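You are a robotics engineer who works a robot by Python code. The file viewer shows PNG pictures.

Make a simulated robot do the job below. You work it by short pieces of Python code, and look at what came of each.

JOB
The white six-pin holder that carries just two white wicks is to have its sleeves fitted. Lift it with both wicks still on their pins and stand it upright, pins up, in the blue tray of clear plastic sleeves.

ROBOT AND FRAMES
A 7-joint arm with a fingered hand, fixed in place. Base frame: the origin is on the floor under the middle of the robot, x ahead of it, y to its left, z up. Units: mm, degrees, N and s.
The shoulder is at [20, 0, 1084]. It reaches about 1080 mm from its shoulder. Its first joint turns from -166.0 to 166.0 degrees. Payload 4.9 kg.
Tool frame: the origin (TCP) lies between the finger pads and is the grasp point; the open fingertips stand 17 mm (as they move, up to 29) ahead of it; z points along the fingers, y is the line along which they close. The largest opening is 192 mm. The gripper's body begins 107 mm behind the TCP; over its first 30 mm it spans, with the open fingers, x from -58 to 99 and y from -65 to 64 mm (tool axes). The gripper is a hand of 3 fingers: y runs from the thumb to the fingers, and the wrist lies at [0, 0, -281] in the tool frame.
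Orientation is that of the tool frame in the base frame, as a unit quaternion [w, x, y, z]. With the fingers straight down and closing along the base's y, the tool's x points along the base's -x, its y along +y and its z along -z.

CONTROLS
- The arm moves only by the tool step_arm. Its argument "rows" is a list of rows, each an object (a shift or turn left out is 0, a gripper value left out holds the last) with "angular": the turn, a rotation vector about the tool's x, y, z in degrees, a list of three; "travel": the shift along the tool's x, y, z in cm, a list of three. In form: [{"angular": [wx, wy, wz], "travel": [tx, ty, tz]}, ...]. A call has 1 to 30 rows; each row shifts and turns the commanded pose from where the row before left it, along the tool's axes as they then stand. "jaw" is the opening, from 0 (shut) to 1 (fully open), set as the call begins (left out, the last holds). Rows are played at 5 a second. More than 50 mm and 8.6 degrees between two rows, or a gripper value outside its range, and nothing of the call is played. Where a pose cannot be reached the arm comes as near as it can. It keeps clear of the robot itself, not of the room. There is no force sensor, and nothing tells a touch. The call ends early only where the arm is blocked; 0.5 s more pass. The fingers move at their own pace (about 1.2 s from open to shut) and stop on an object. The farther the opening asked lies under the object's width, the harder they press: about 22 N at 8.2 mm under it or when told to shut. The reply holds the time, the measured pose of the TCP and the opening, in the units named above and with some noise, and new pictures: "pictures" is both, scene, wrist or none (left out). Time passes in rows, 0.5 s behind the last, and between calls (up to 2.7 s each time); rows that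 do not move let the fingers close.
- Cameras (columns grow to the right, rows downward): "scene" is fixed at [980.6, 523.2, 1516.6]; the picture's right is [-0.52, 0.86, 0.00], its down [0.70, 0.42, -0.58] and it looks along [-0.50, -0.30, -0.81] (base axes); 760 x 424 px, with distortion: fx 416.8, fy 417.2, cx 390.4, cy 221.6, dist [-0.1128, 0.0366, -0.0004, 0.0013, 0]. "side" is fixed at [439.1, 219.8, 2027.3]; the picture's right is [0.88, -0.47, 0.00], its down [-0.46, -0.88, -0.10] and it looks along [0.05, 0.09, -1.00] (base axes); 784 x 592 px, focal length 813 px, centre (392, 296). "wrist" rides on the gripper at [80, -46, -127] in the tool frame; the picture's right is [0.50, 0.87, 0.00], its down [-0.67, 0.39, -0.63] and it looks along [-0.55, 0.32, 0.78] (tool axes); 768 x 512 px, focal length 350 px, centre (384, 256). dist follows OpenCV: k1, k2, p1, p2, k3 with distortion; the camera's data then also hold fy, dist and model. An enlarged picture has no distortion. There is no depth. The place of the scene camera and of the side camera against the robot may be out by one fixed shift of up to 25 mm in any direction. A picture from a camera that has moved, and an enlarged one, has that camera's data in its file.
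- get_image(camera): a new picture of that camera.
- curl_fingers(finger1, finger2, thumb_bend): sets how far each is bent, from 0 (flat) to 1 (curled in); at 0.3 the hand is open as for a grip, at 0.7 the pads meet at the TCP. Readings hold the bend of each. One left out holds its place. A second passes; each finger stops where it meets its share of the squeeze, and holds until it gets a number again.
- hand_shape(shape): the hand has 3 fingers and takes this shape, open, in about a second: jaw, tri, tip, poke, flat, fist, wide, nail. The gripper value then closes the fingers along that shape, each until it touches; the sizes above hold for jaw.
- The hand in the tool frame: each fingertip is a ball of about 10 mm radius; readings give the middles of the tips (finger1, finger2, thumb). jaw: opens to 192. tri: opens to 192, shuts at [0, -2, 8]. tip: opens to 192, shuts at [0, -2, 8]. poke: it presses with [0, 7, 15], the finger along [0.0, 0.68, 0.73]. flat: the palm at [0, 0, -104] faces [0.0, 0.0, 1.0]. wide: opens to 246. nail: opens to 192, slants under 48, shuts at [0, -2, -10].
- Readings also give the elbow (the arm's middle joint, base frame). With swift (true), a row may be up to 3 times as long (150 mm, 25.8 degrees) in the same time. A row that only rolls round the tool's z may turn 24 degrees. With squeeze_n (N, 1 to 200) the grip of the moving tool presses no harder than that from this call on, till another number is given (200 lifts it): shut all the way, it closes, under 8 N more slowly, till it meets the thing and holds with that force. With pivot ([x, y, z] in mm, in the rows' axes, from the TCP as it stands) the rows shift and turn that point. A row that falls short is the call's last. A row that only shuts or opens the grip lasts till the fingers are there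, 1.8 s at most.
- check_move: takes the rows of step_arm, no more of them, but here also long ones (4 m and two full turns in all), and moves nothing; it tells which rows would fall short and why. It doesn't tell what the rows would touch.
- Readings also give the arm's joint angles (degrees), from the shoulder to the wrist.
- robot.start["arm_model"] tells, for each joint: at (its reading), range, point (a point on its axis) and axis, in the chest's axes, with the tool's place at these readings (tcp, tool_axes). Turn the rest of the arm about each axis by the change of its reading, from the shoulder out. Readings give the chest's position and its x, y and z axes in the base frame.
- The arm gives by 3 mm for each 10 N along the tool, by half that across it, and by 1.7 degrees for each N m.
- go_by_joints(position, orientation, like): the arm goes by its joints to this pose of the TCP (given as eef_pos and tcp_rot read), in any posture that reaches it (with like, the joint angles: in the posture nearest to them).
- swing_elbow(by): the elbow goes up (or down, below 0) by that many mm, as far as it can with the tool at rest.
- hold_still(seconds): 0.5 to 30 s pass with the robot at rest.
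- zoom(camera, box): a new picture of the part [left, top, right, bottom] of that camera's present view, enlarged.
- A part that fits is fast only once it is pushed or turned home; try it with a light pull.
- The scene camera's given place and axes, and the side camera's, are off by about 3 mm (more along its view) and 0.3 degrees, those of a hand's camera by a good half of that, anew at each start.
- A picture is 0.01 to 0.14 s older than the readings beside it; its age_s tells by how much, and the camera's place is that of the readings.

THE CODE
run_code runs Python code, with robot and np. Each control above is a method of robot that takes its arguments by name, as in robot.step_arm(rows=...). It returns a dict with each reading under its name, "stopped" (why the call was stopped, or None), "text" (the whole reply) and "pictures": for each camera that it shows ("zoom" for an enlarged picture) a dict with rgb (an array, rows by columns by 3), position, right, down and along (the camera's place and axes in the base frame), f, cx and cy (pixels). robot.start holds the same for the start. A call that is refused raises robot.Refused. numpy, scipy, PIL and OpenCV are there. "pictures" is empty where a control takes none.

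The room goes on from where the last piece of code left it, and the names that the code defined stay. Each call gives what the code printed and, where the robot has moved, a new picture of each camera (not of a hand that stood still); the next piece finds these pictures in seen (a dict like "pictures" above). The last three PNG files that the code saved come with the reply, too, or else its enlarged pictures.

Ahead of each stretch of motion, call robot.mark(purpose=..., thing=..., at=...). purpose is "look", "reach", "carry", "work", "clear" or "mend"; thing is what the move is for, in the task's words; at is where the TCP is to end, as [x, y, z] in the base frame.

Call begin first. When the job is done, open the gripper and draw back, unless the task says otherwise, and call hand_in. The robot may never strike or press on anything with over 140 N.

Request:
begin()

```text
The code runs in /workdir/runs/start0.
t: 0.0
eef_pos: [557.9, 3.1, 1003.7]
tcp_rot: [0.0, 0.0, 1.0, 0.0]
width: 192.1
shape: jaw
bend: [0.3, 0.3, 0.3]
fingertips: [[90.6, 53.1, 8.4], [-91.2, 52.8, 7.7], [0.0, -106.2, 8.4]]
joint angles: [-7.6, 10.6, 9.6, 93.5, 0.0, 66.3, -82.4]
elbow: [149.9, 18.4, 1418.5]
chest position: [0.1, 0.3, 1083.9]
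chest axes: [[1.0, 0.0, -0.0001], [0.0, 1.0, 0.0], [0.0001, 0.0, 1.0]]
at 0 s; pictures: scene, wrist, side
```

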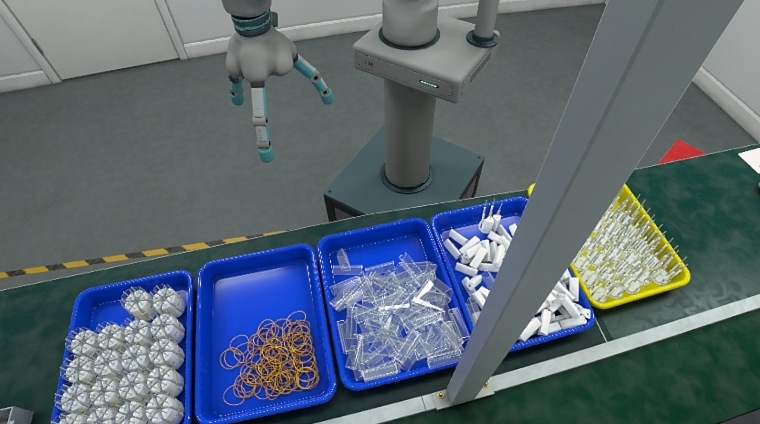

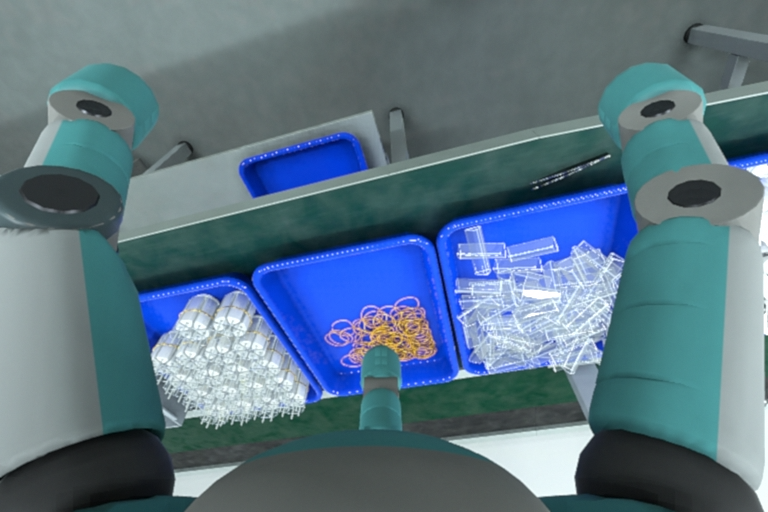

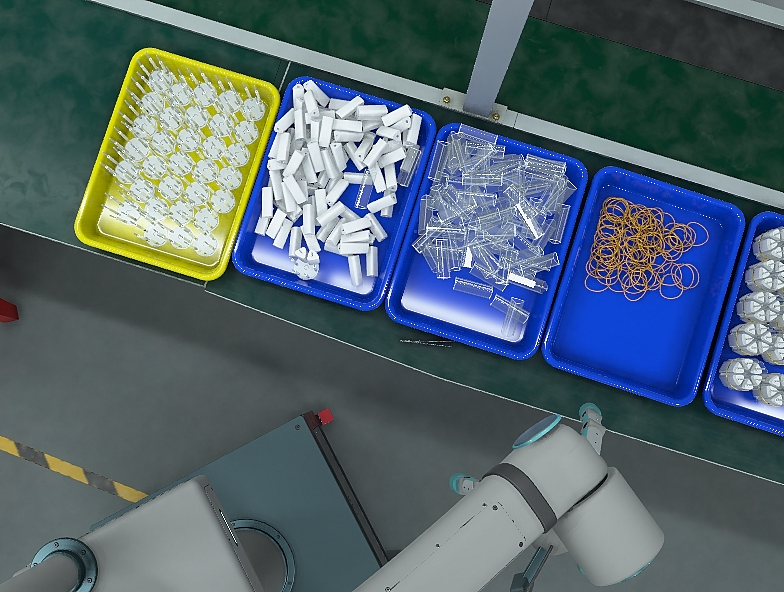

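```python
from PIL import Image
import cv2
print(robot.start.keys())
print(robot.start['arm_model'])
for k,v in robot.start['pictures'].items():
    print(k,{a:b for a,b in v.items() if a!='rgb'})
def sv(p,name):
    Image.fromarray(np.asarray(p['rgb']).astype(np.uint8)).save(name)
z1=robot.zoom(camera='side',box=[250,210,370,300])['pictures']['zoom']; sv(z1,'z1.png')
z2=robot.zoom(camera='scene',box=[440,180,560,270])['pictures']['zoom']; sv(z2,'z2.png')
z3=robot.zoom(camera='side',box=[370,200,570,370])['pictures']['zoom']; sv(z3,'z3.png')
for z in (z1,z2,z3): print({a:b for a,b in z.items() if a!='rgb'}, z['rgb'].shape)
```

```text
dict_keys(['stopped', 'text', 't', 'eef_pos', 'tcp_rot', 'width', 'shape', 'bend', 'fingertips', 'joint angles', 'elbow', 'chest position', 'chest axes', 'pictures', 'arm_model'])
{'at': [-7.57, 10.57, 9.58, 93.54, 0.0, 66.31, -82.43], 'range': [[-164.0, 164.0], [-84.0, 118.0], [-26.0, 95.0], [2.0, 147.0], [-164.0, 164.0], [-115.0, 115.0], [-172.0, 172.0]], 'point': [[19.9, 0.0, -173.2], [19.9, 0.0, 0.2], [52.8, 4.3, 178.0], [151.4, 17.4, 334.2], [289.6, 35.8, 316.4], [558.6, 2.7, 201.3], [558.6, 2.7, 131.3]], 'axis': [[0.0001, 0.0, -1.0], [-0.1317, 0.9913, 0.0], [-0.1317, 0.9913, 0.0], [-0.1317, 0.9913, 0.0], [0.9079, 0.1206, -0.4016], [-0.1317, 0.9913, 0.0], [0.0002, 0.0, -1.0]], 'slides': [False, False, False, False, False, False, False], 'tcp': [558.7, 2.7, -79.8], 'tool_axes': [[-1.0, 0.0, -0.0002], [0.0, 1.0, 0.0], [0.0002, 0.0, -1.0]]}
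scene {'position': array([ 980.6,  523.2, 1516.6]), 'right': array([-0.5157,  0.8567,  0.    ]), 'down': array([ 0.6958,  0.4189, -0.5834]), 'along': array([-0.4999, -0.3009, -0.8122]), 'f': 416.8, 'cx': 390.4, 'cy': 221.6, 'fy': 417.2, 'dist': array([-0.1128,  0.0366, -0.0004,  0.0013,  0.    ]), 'model': 'radial', 'age_s': 0.098}
wrist {'position': array([ 480.1,  -44.2, 1130.3]), 'right': array([-5.014e-01,  8.652e-01, -7.000e-04]), 'down': array([0.6707, 0.3892, 0.6314]), 'along': array([ 0.5466,  0.3161, -0.7754]), 'f': 349.5, 'cx': 384.0, 'cy': 256.0, 'age_s': 0.09}
side {'position': array([ 439.1,  219.8, 2027.3]), 'right': array([ 0.8845, -0.4665,  0.    ]), 'down': array([-0.4643, -0.8803, -0.0978]), 'along': array([ 0.0456,  0.0865, -0.9952]), 'f': 813.3, 'cx': 392.0, 'cy': 296.0, 'age_s': 0.08}
{'position': array([ 439.1,  219.8, 2027.3]), 'right': array([ 0.8845, -0.4665,  0.    ]), 'down': array([-0.4643, -0.8803, -0.0978]), 'along': array([ 0.0456,  0.0865, -0.9952]), 'f': 5313.3, 'cx': 927.7, 'cy': 563.9, 'age_s': 0.08} (592, 784, 3)
{'position': array([ 980.6,  523.2, 1516.6]), 'right': array([-0.5157,  0.8567,  0.    ]), 'down': array([ 0.6958,  0.4189, -0.5834]), 'along': array([-0.4999, -0.3009, -0.8122]), 'f': 1919.2, 'cx': -132.0, 'cy': 194.6, 'age_s': 0.098} (422, 760, 3)
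{'position': array([ 439.1,  219.8, 2027.3]), 'right': array([ 0.8845, -0.4665,  0.    ]), 'down': array([-0.4643, -0.8803, -0.0978]), 'along': array([ 0.0456,  0.0865, -0.9952]), 'f': 2832.0, 'cx': 120.4, 'cy': 334.3, 'age_s': 0.08} (592, 784, 3)
at 0 s; pictures: z1.png, z2.png, z3.png
```

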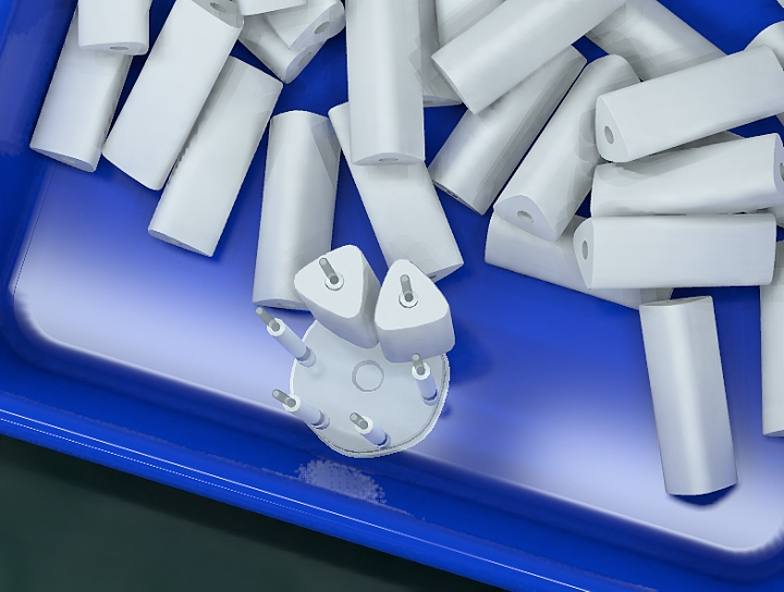

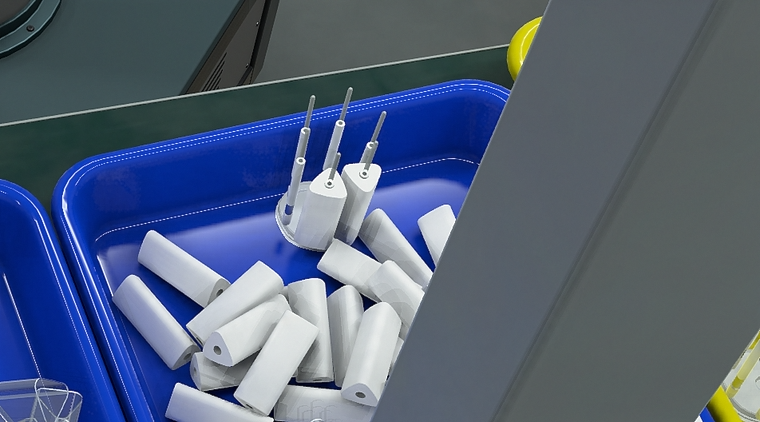

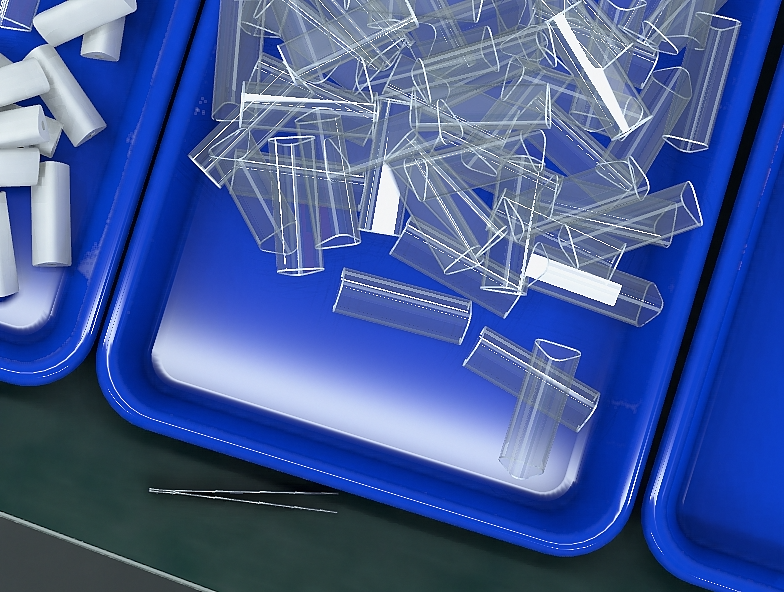

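```python
za=robot.zoom(camera='side',box=[276,236,336,284])['pictures']['zoom']; sv(za,'z1.png')
zb=robot.zoom(camera='scene',box=[462,192,522,242])['pictures']['zoom']; sv(zb,'z2.png')
zc=robot.zoom(camera='side',box=[60,30,440,320])['pictures']['zoom']; sv(zc,'z3.png')
for z in (za,zb,zc): print({a:b for a,b in z.items() if a!='rgb'}, z['rgb'].shape)
```

```text
{'position': array([ 439.1,  219.8, 2027.3]), 'right': array([ 0.8845, -0.4665,  0.    ]), 'down': array([-0.4643, -0.8803, -0.0978]), 'along': array([ 0.0456,  0.0865, -0.9952]), 'f': 10030.1, 'cx': 1452.7, 'cy': 740.0, 'age_s': 0.08} (592, 784, 3)
{'position': array([ 980.6,  523.2, 1516.6]), 'right': array([-0.5157,  0.8567,  0.    ]), 'down': array([ 0.6958,  0.4189, -0.5834]), 'along': array([-0.4999, -0.3009, -0.8122]), 'f': 3481.8, 'cx': -475.4, 'cy': 249.5, 'age_s': 0.098} (422, 760, 3)
{'position': array([ 439.1,  219.8, 2027.3]), 'right': array([ 0.8845, -0.4665,  0.    ]), 'down': array([-0.4643, -0.8803, -0.0978]), 'along': array([ 0.0456,  0.0865, -0.9952]), 'f': 1660.2, 'cx': 681.9, 'cy': 543.0, 'age_s': 0.08} (592, 784, 3)
at 0 s; pictures: z1.png, z2.png, z3.png
```

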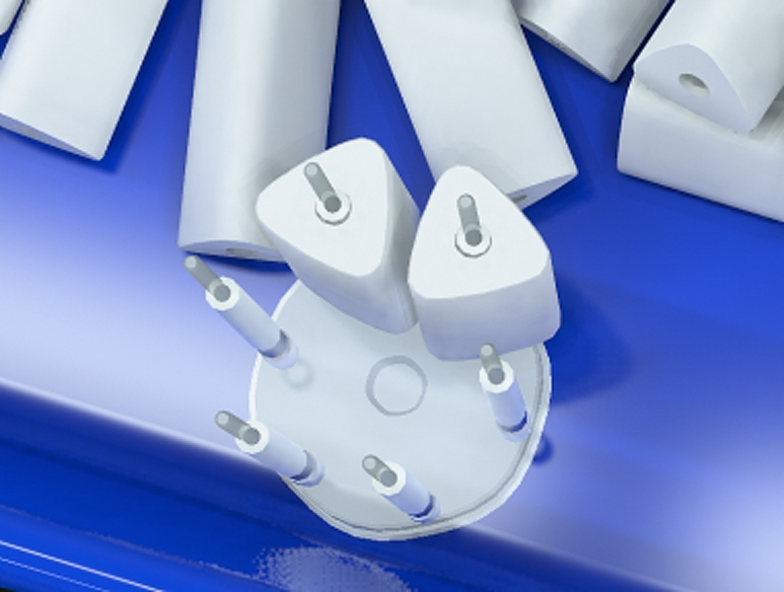

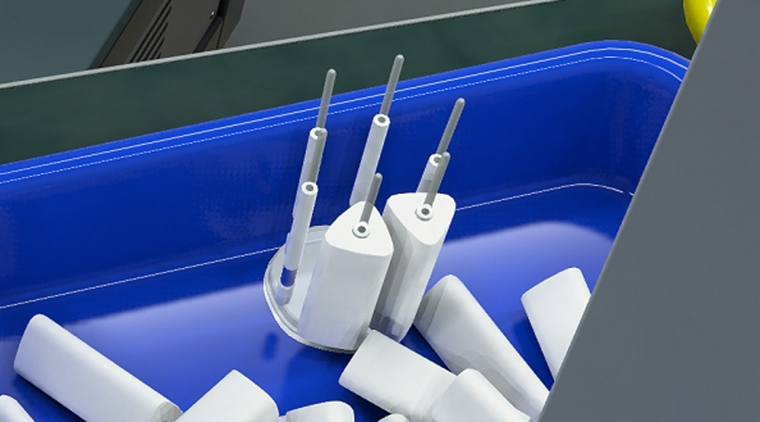

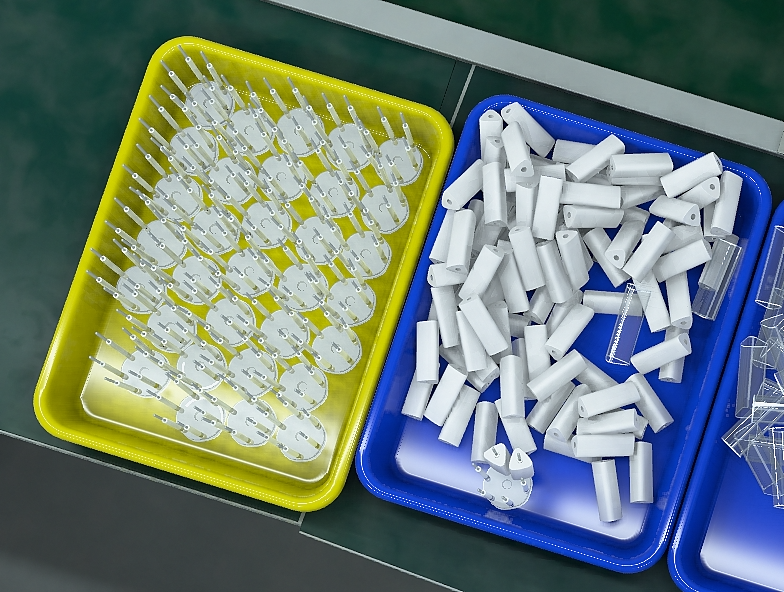

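```python
def ray(p,u,v):
    if 'dist' in p and p['dist'] is not None:
        K=np.array([[p['f'],0,p['cx']],[0,p.get('fy',p['f']),p['cy']],[0,0,1.]])
        x,y=cv2.undistortPoints(np.array([[[u,v]]],float),K,np.array(p['dist']))[0,0]
    else:
        x=(u-p['cx'])/p['f']; y=(v-p['cy'])/p.get('fy',p['f'])
    d=np.array(p['right'])*x+np.array(p['down'])*y+np.array(p['along'])
    return np.array(p['position'],float),d/np.linalg.norm(d)
def tri(*obs):
    A=np.zeros((3,3));b=np.zeros(3);rs=[]
    for p,u,v in obs:
        o,d=ray(p,u,v);M=np.eye(3)-np.outer(d,d);A+=M;b+=M@o;rs.append((o,M))
    X=np.linalg.solve(A,b)
    return X,[float(np.linalg.norm(M@(X-o))) for o,M in rs]
def onz(p,u,v,z):
    o,d=ray(p,u,v);return o+d*(z-o[2])/d[2]
def proj(p,X):
    d=np.array(X,float)-np.array(p['position']);c=np.array([d@p['right'],d@p['down'],d@p['along']])
    if 'dist' in p and p['dist'] is not None:
        K=np.array([[p['f'],0,p['cx']],[0,p.get('fy',p['f']),p['cy']],[0,0,1.]])
        return cv2.projectPoints(c[None],np.zeros(3),np.zeros(3),K,np.array(p['dist']))[0][0,0]
    return np.array([p['cx']+p['f']*c[0]/c[2],p['cy']+p.get('fy',p['f'])*c[1]/c[2]])
np.set_printoptions(precision=1,suppress=True)
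pts={'At':((313,170),(446,155)),'Ac':((333,205),(425,212)),
'Bt':((466,201),(378,176)),'Bc':((473,238),(361,230)),
'Ct':((488,351),(322,133)),'Cc':((496,376),(309,188)),'Cb':((514,428),(285,295)),
'Dt':((371,463),(332,72)),'Dc':((386,477),(318,133)),
'Et':((224,418),(400,58)),'Ec':((251,436),(381,120)),
'Ft':((192,263),(461,101)),'Fc':((222,292),(437,159))}
P={}
for k,(a,b) in pts.items():
    P[k],e=tri((za,*a),(zb,*b));print(k,P[k],np.round(e,1))
```

```text
At [404.9 449.7 818. ] [1.8 1.8]
Ac [404.3 449.5 792.9] [1.8 1.8]
Bt [419.6 437.7 817.7] [1.8 1.8]
Bc [417.9 437.6 792.6] [1.9 1.9]
Ct [413.6 420.1 816.9] [1.9 1.9]
Cc [412.5 420.8 792.9] [1.9 1.9]
Cb [410.2 422.3 742.7] [1.5 1.5]
Dt [394.7 414.4 817.8] [1.8 1.8]
Dc [394.8 415.8 793.1] [2.1 2.1]
Et [381.4 427.6 817.8] [1.9 1.9]
Ec [382.2 428.2 793.1] [2. 2.]
Ft [386.6 446.4 817.9] [1.8 1.8]
Fc [387.3 445.8 793.8] [2. 2.]
at 0 s; pictures: none, as the robot has not moved
```

```python
from scipy.spatial.transform import Rotation as Rot
def Rm(q): return Rot.from_quat([q[1],q[2],q[3],q[0]]).as_matrix()
S=robot.start
tips=[np.array(S['eef_pos'])+Rm(S['tcp_rot'])@np.array(t) for t in S['fingertips']]
print(tips)
zs=robot.zoom(camera='scene',box=[200,0,380,180])['pictures']['zoom']
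zt=robot.zoom(camera='side',box=[430,385,630,535])['pictures']['zoom']
def draw(p,Xs,name,r=None,scale=1):
    im=np.ascontiguousarray(np.asarray(p['rgb']).astype(np.uint8)).copy()
    if scale!=1: im=cv2.resize(im,None,fx=scale,fy=scale,interpolation=cv2.INTER_CUBIC)
    for X in Xs:
        u=proj(p,X)*scale; dist=(np.array(X)-p['position'])@p['along']
        rr=3 if r is None else p['f']*r/dist*scale
        cv2.circle(im,(int(round(u[0])),int(round(u[1]))),int(round(rr)),(255,0,0),1)
    Image.fromarray(im).save(name)
draw(zs,tips,'z1.png',10,2);draw(zt,tips,'z2.png',10)
for t in tips: print(proj(zs,t),proj(zt,t))
zw=robot.zoom(camera='wrist',box=[420,130,660,290])['pictures']['zoom'];sv(zw,'z3.png')
print({a:b for a,b in zw.items() if a!='rgb'})
```

```text
[array([467.3,  56.2, 995.3]), array([649.1,  55.9, 996. ]), array([ 557.9, -103.1,  995.3])]
[461.1 235.3] [169.3 381.9]
[324.  358.8] [669.1 113.8]
[257.7 232.1] [662.5 700.5]
{'position': array([ 480.1,  -44.2, 1130.3]), 'right': array([-0.5,  0.9, -0. ]), 'down': array([0.7, 0.4, 0.6]), 'along': array([ 0.5,  0.3, -0.8]), 'f': 1118.5, 'cx': -115.2, 'cy': 403.2, 'age_s': 0.09}
at 0 s; pictures: z1.png, z2.png, z3.png
```

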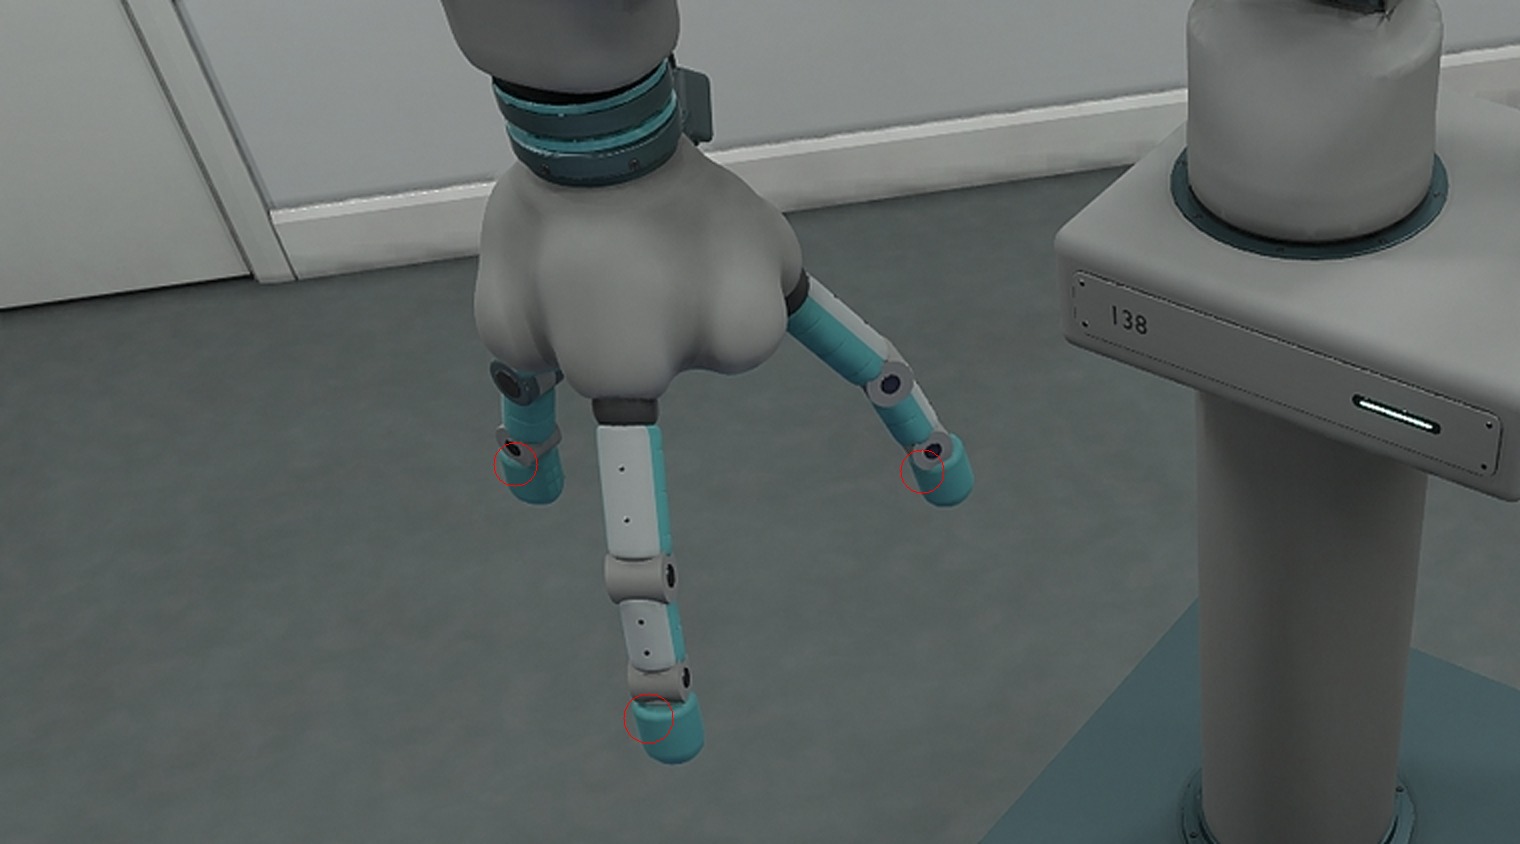

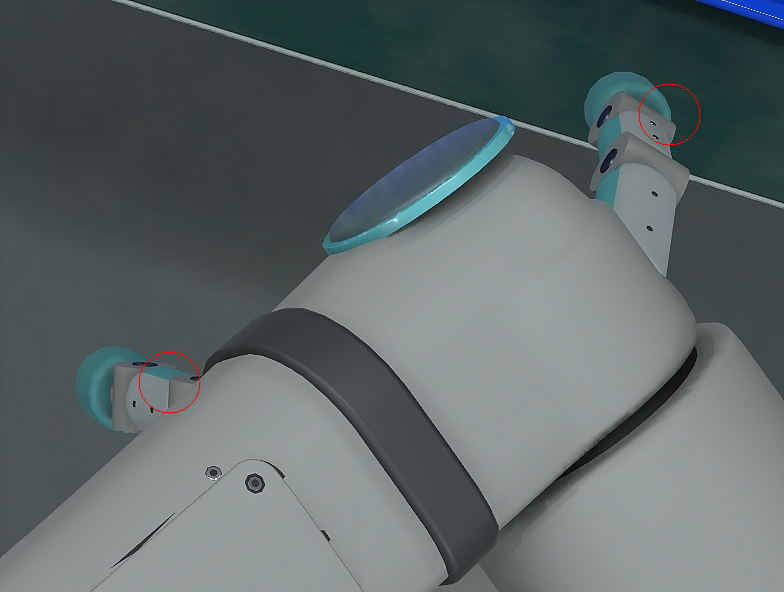

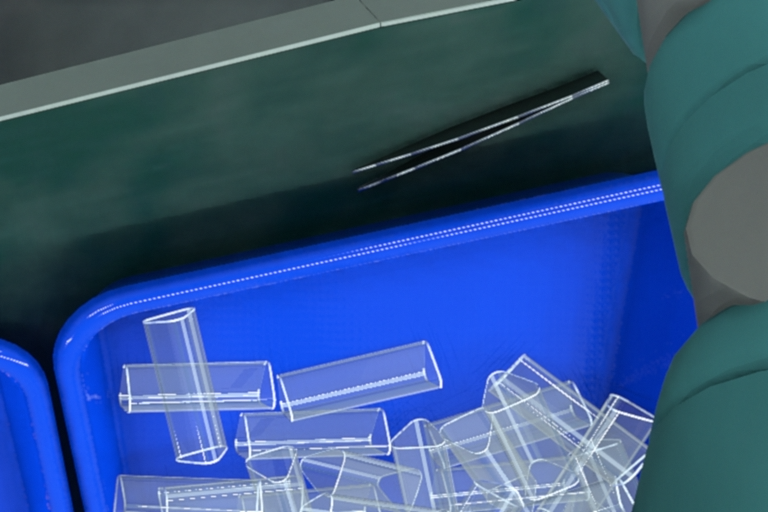

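```python
X1,e=tri((zs,945/2,480/2),(zt,113,388));print(X1,e,tips[0]-X1)
X2,e=tri((zs,675/2,735/2),(zt,627,110));print(X2,e,tips[1]-X2)
zd=robot.zoom(camera='side',box=[380,240,550,370])['pictures']['zoom']; sv(zd,'z1.png')
ze=robot.zoom(camera='scene',box=[312,205,452,305])['pictures']['zoom']; sv(ze,'z2.png')
draw(S['pictures']['wrist'],tips,'z3.png',10,2)
```

```text
[452.1  58.6 981. ] [2.4895379449784354, 2.48953794497838] [15.2 -2.4 14.3]
[641.3  60.2 981.7] [1.160992996339188, 1.160992996339202] [ 7.8 -4.3 14.3]
at 0 s; pictures: z1.png, z2.png, z3.png
```

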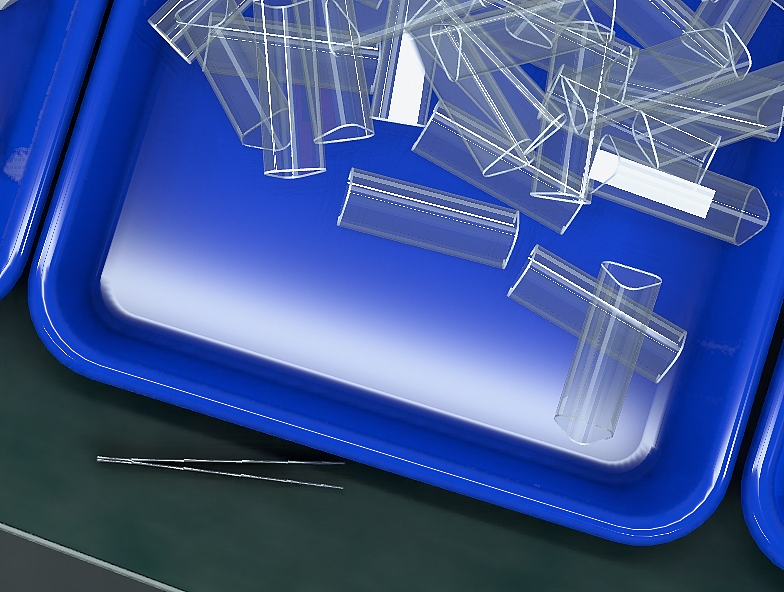

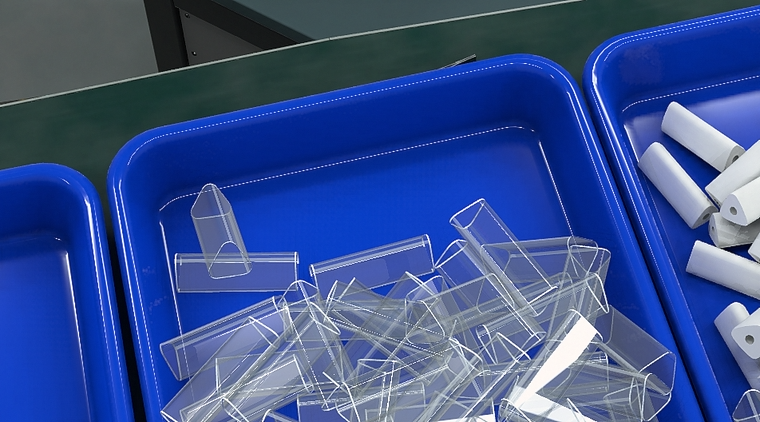

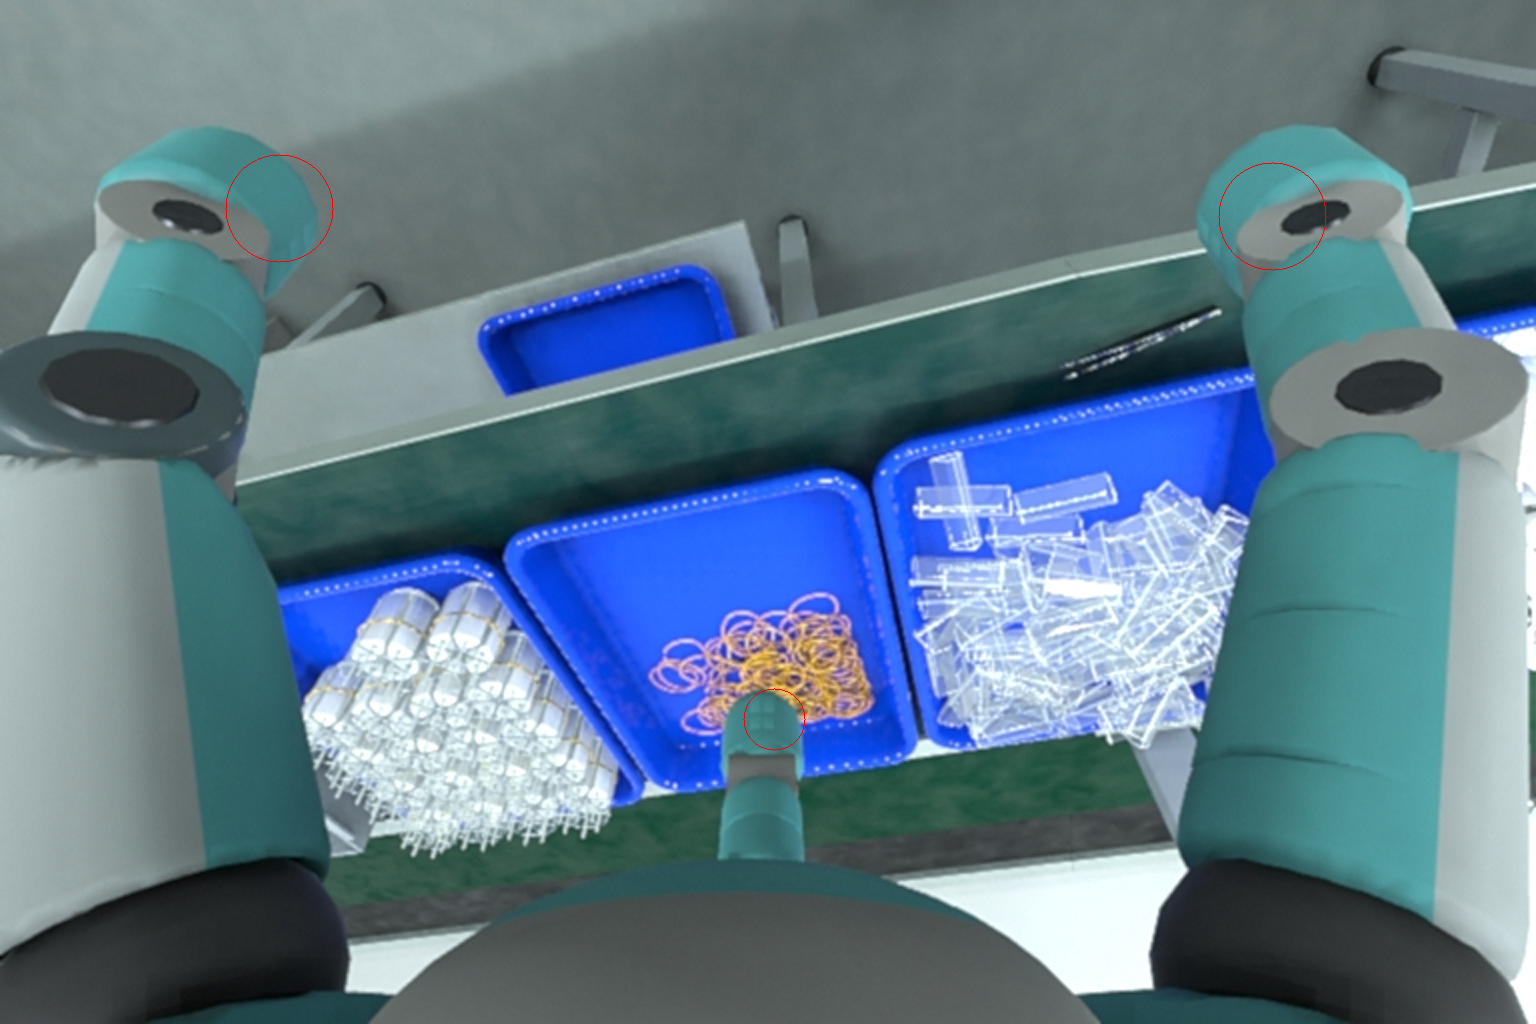

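```python
obs=[((352,169),(434,272),(441,387)),((536,246),(297,291),(274,408)),((685,333),(178,291),(126,412)),((97,459),(475,57),(607,82))]
A=[];b=[]
for s,c,w in obs:
    X,e=tri((zd,*s),(ze,*c));o,d=ray(zw,*w);M=np.eye(3)-np.outer(d,d)
    print(X,np.round(e,1),'perp shift',M@(o-X),'dir',np.round(d*100))
    A.append(M);b.append(M@(o-X))
A.append(np.eye(3)*0.7);b.append(np.array([11.5,-3.3,14.3])*0.7)
sh=np.linalg.lstsq(np.vstack(A),np.concatenate(b),rcond=None)[0];print('shift',sh)
# tray outline
for nm,(u,v),z in [('floor corner',(108,305),737),('floor near',(370,388),737),('floor left',(150,150),737),('sl1',(338,224),745),('sl',(295,178),750),('sl3',(245,148),745),('cand',(232,262),737)]:
    print(nm,onz(zd,u,v,z))
for z in (735,738,741): print('disc centre',onz(za,398,387,z))
```

```text
[603.9 309.3 737.6] [1.8 1.8] perp shift [15.8  6.1 11.6] dir [ 26.  66. -70.]
[648.3 255.4 736.5] [1.8 1.8] perp shift [16.7  5.6 12.6] dir [ 35.  58. -73.]
[679.7 204.3 737.5] [1.8 1.8] perp shift [19.6  1.3 12.2] dir [ 43.  49. -75.]
[477.4 260.8 739.8] [2.1 2.1] perp shift [15.   3.6  3.3] dir [  2.  62. -78.]
shift [14.1 -2.2 17.2]
floor corner [505.  308.5 737. ]
floor near [572.2 240.2 737. ]
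floor left [543.6 349.9 737. ]
sl1 [588.7 295.6 745. ]
sl [582.5 316.5 750. ]
sl3 [572.6 334.3 745. ]
cand [550.4 301.6 737. ]
disc centre [398.6 436.8 735. ]
disc centre [398.7 436.3 738. ]
disc centre [398.8 435.8 741. ]
at 0 s; pictures: none, as the robot has not moved
```

```python
def plane(p,a,b):
    o,d1=ray(p,*a);_,d2=ray(p,*b);n=np.cross(d1,d2);n/=np.linalg.norm(n);return n,n@o
def line2(pl1,pl2,near):
    d=np.cross(pl1[0],pl2[0]);d/=np.linalg.norm(d)
    X=np.linalg.solve(np.array([pl1[0],pl2[0],d]),[pl1[1],pl2[1],d@near]);return X,d
C0=np.array([399.8,433.0,740])
for nm,s,c in [('rim',((0,415),(515,590)),((100,157),(440,87))),('floor',((35,335),(720,548)),((130,218),(440,158)))]:
    X,d=line2(plane(z1,*s),plane(z2,*c),C0);print(nm,X,d*100,np.linalg.norm((X-C0)[:2]))
ctr=np.mean([P[k+'c'] for k in 'ABCDEF'],0);ctt=np.mean([P[k+'t'] for k in 'ABCDEF'],0);print(ctr,ctt)
for k in 'ABCDEF':
    for s,c in (('c',ctr),('t',ctt)):
        v=P[k+s]-c;print(k+s,round(np.degrees(np.arctan2(v[1],v[0])),1),round(np.linalg.norm(v[:2]),1),end='   ')
    print()
zf=robot.zoom(camera='side',box=[225,215,385,335])['pictures']['zoom']
draw(zf,[ctr+[45*np.cos(np.radians(a)),45*np.sin(np.radians(a)),-15] for a in (44,164,284)],'z1.png',13.5)
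zg=robot.zoom(camera='scene',box=[225,125,305,175])['pictures']['zoom'];sv(zg,'z2.png')
zh=robot.zoom(camera='scene',box=[280,40,360,115])['pictures']['zoom'];sv(zh,'z3.png')
```

```text
rim [372.7 405.3 773.4] [ 68.8 -72.4  -4.2] 38.72598435845657
floor [389.7 423.3 750.1] [ 70.4 -71.    1.8] 14.00365351882693
[399.8 433.  793. ] [400.2 432.7 817.7]
Ac 74.7 17.1   At 74.5 17.7   
Bc 14.5 18.6   Bt 14.4 20.1   
Cc -43.7 17.5   Ct -43.1 18.4   
Dc -106.5 17.9   Dt -106.6 19.0   
Ec -164.9 18.2   Et -165.0 19.4   
Fc 134.3 18.0   Ft 134.5 19.3
at 0 s; pictures: z1.png, z2.png, z3.png
```

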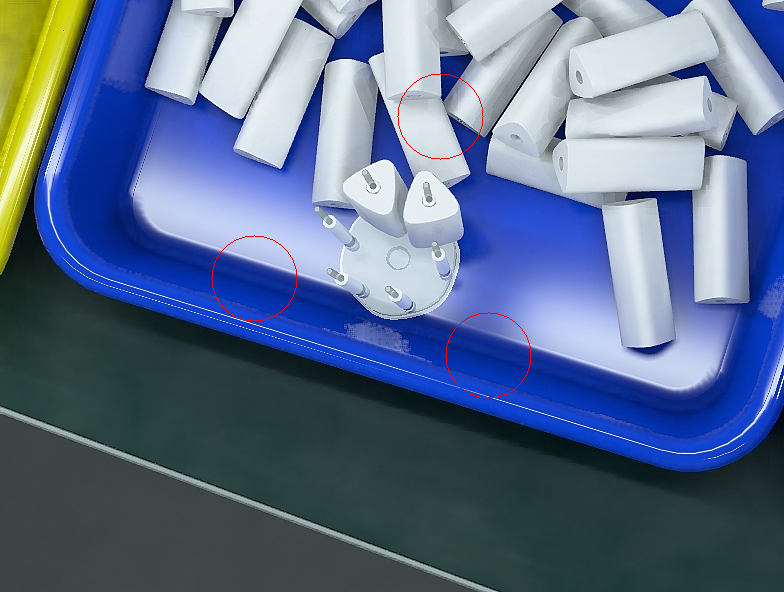

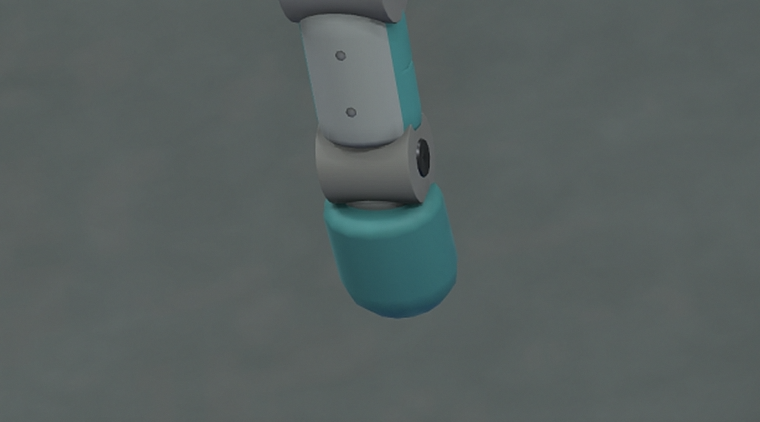

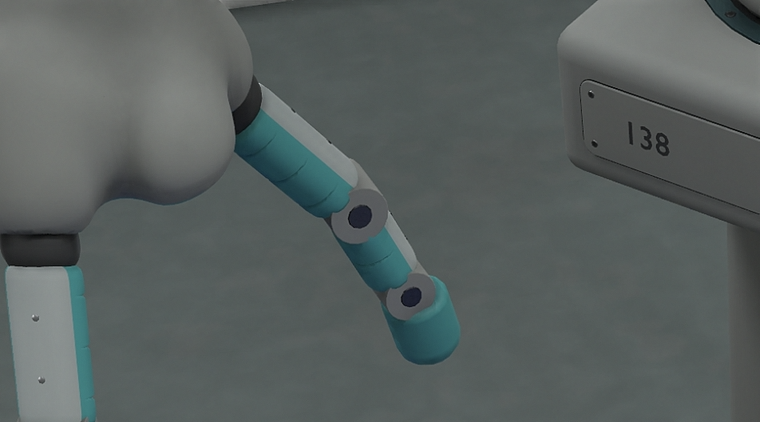

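```python
R0=Rm([0,0,1,0])
def Ryaw(a): return Rot.from_euler('z',a,degrees=True).as_matrix()@R0
cmd={'p':np.array(S['eef_pos'],float),'R':R0.copy()}
def mkrows(poses):
    p,R=cmd['p'].copy(),cmd['R'].copy();rows=[]
    for q,Q in poses:
        rows.append({'travel':[float(x) for x in R.T@(q-p)/10],'angular':[float(x) for x in Rot.from_matrix(R.T@Q).as_rotvec(degrees=True)]})
        p,R=q,Q
    return rows
def bez(ctrl,n,R1=None,ease=True):
    from math import comb
    ctrl=np.array([cmd['p']]+[np.array(c,float) for c in ctrl]);m=len(ctrl)-1
    ts=np.linspace(0,1,400);B=np.array([[comb(m,i)*t**i*(1-t)**(m-i) for i in range(m+1)] for t in ts])@ctrl
    L=np.r_[0,np.cumsum(np.linalg.norm(np.diff(B,axis=0),axis=1))];out=[]
    rv=np.zeros(3) if R1 is None else Rot.from_matrix(R1@cmd['R'].T).as_rotvec()
    for k in range(1,n+1):
        s=k/n; s=3*s*s-2*s**3 if ease else s
        q=np.array([np.interp(s*L[-1],L,B[:,j]) for j in range(3)])
        out.append((q,Rot.from_rotvec(rv*s).as_matrix()@cmd['R']))
    return out
def show(r):
    print({k:r[k] for k in ('t','eef_pos','tcp_rot','width','bend','fingertips','joint angles','stopped') if k in r})
def go(poses,**kw):
    r=robot.step_arm(rows=mkrows(poses),**kw);cmd['p'],cmd['R']=poses[-1][0].copy(),poses[-1][1].copy();show(r);return r
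H0=np.array([413.5,431.5,890.])
path=bez([[470,270,1000],[413.5,431.5,985],H0],18,Ryaw(14.8))
rows=mkrows(path);print(max(np.linalg.norm(r['travel']) for r in rows))
ck=robot.check_move(rows=rows);print(ck['text'])
```

```text
4.124075542528446
every row is in reach
fingertips at the last pose, as now bent (base frame): [[313.0, 459.0, 882.0], [489.0, 505.0, 882.0], [441.0, 328.0, 882.0]]
at 0 s; pictures: scene, wrist, side
```

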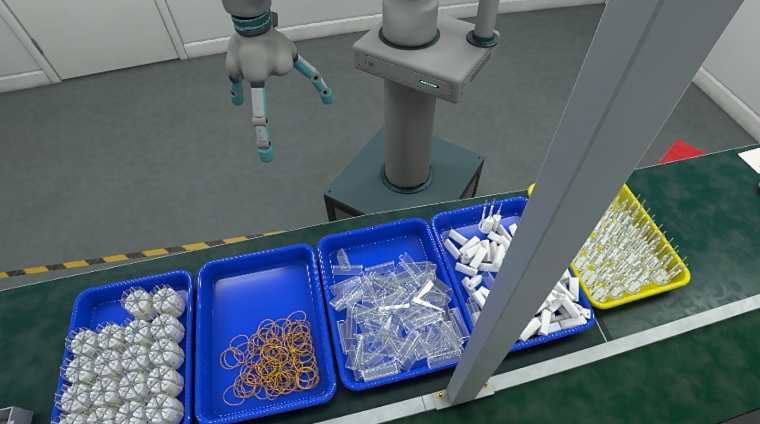

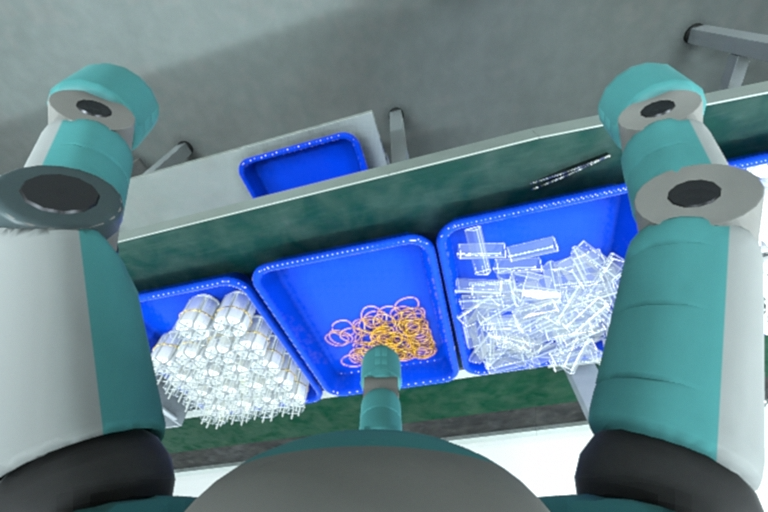

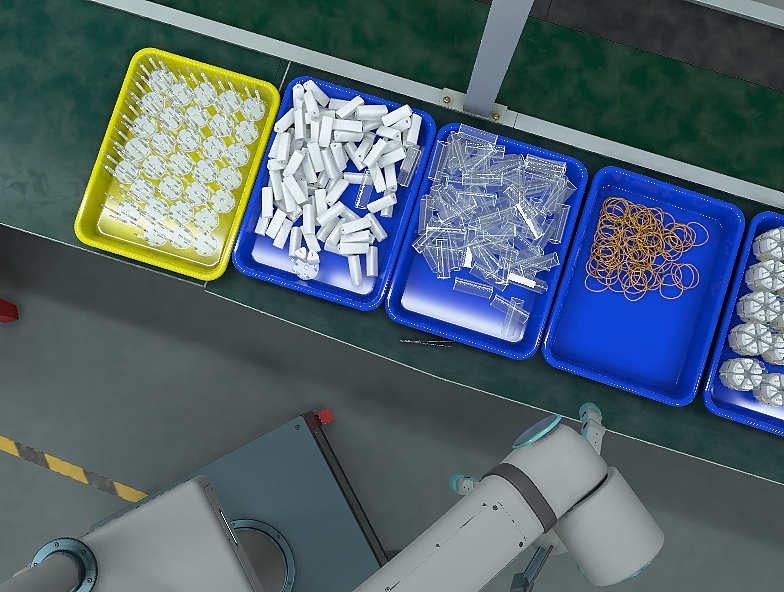

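```python
robot.mark(purpose='reach',thing='white six-pin holder with two wicks',at=[413.5,431.5,805.])
r=go(path,jaw=0.33)
```

```text
{'t': 4.0, 'eef_pos': [413.3, 430.1, 889.8], 'tcp_rot': [-0.001, -0.13, 0.991, -0.001], 'width': 63.0, 'bend': [0.57, 0.57, 0.57], 'fingertips': [[35.6, 21.4, 8.3], [-35.9, 21.9, 8.1], [-0.4, -41.0, 8.5]], 'joint angles': [-54.3, 22.1, 14.9, 86.8, 0.0, 56.4, -50.7], 'stopped': None}
at 4 s; pictures: scene, wrist, side
```

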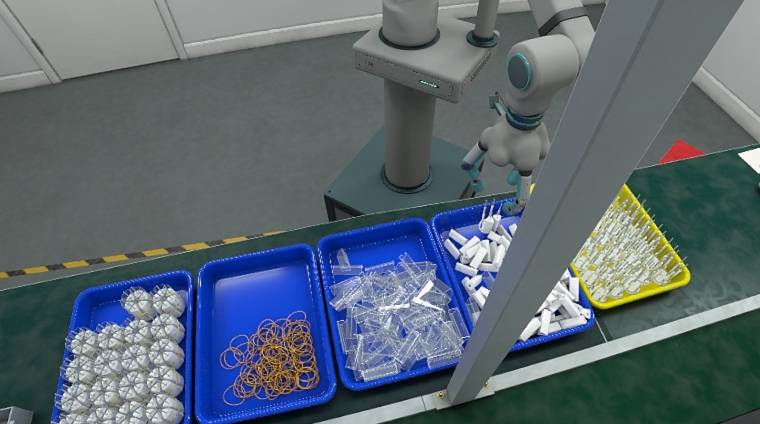

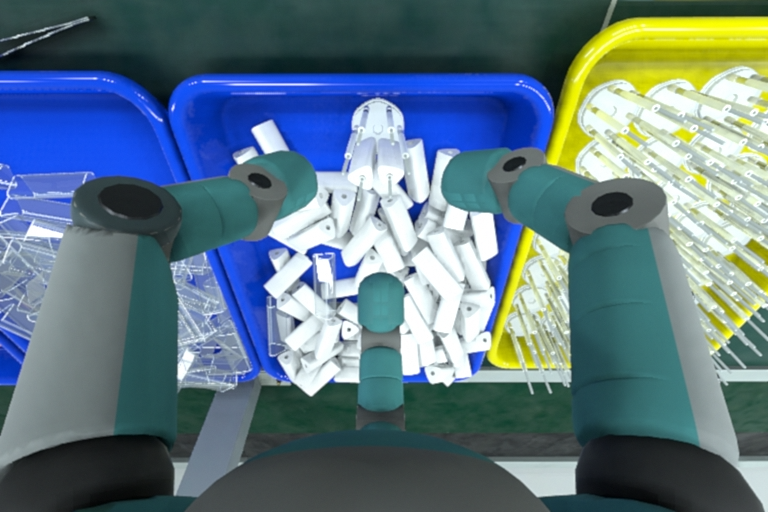

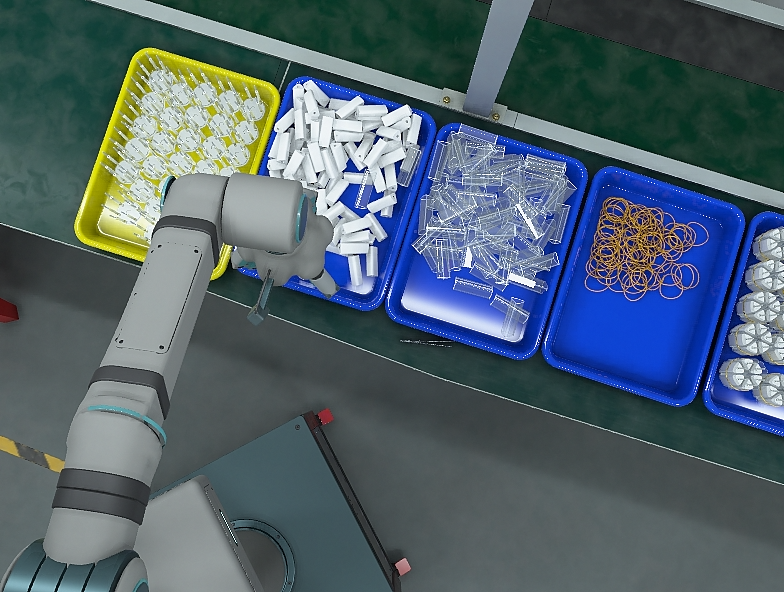

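```python
r1=r
def tipsof(r): return [np.array(r['eef_pos'])+Rm(r['tcp_rot'])@np.array(t) for t in r['fingertips']]
w1=robot.zoom(camera='wrist',box=[290,85,470,205])['pictures']['zoom'];sv(w1,'z1.png')
s1=robot.zoom(camera='scene',box=[440,130,560,240])['pictures']['zoom'];
draw(s1,[t-sh for t in tipsof(r)],'z2.png',10,2)
w1b=robot.zoom(camera='wrist',box=[200,100,560,340])['pictures']['zoom'];draw(w1b,tipsof(r),'z3.png',10,2)
for k in P: print(k,proj(w1,P[k]+sh))
print(w1['position'])
```

```text
At [448.7 504.8]
Ac [445.9 418.4]
Bt [314.6 515.6]
Bc [329.5 424.5]
Ct [250.2 405.4]
Cc [271.5 329.3]
Cb [306.  205.1]
Dt [314.3 284.1]
Dc [329.1 221.3]
Et [461.2 283.7]
Ec [454.2 220.9]
Ft [529.4 405.6]
Fc [512.3 330.6]
[ 347.9  366.8 1018.6]
at 4 s; pictures: z1.png, z2.png, z3.png
```

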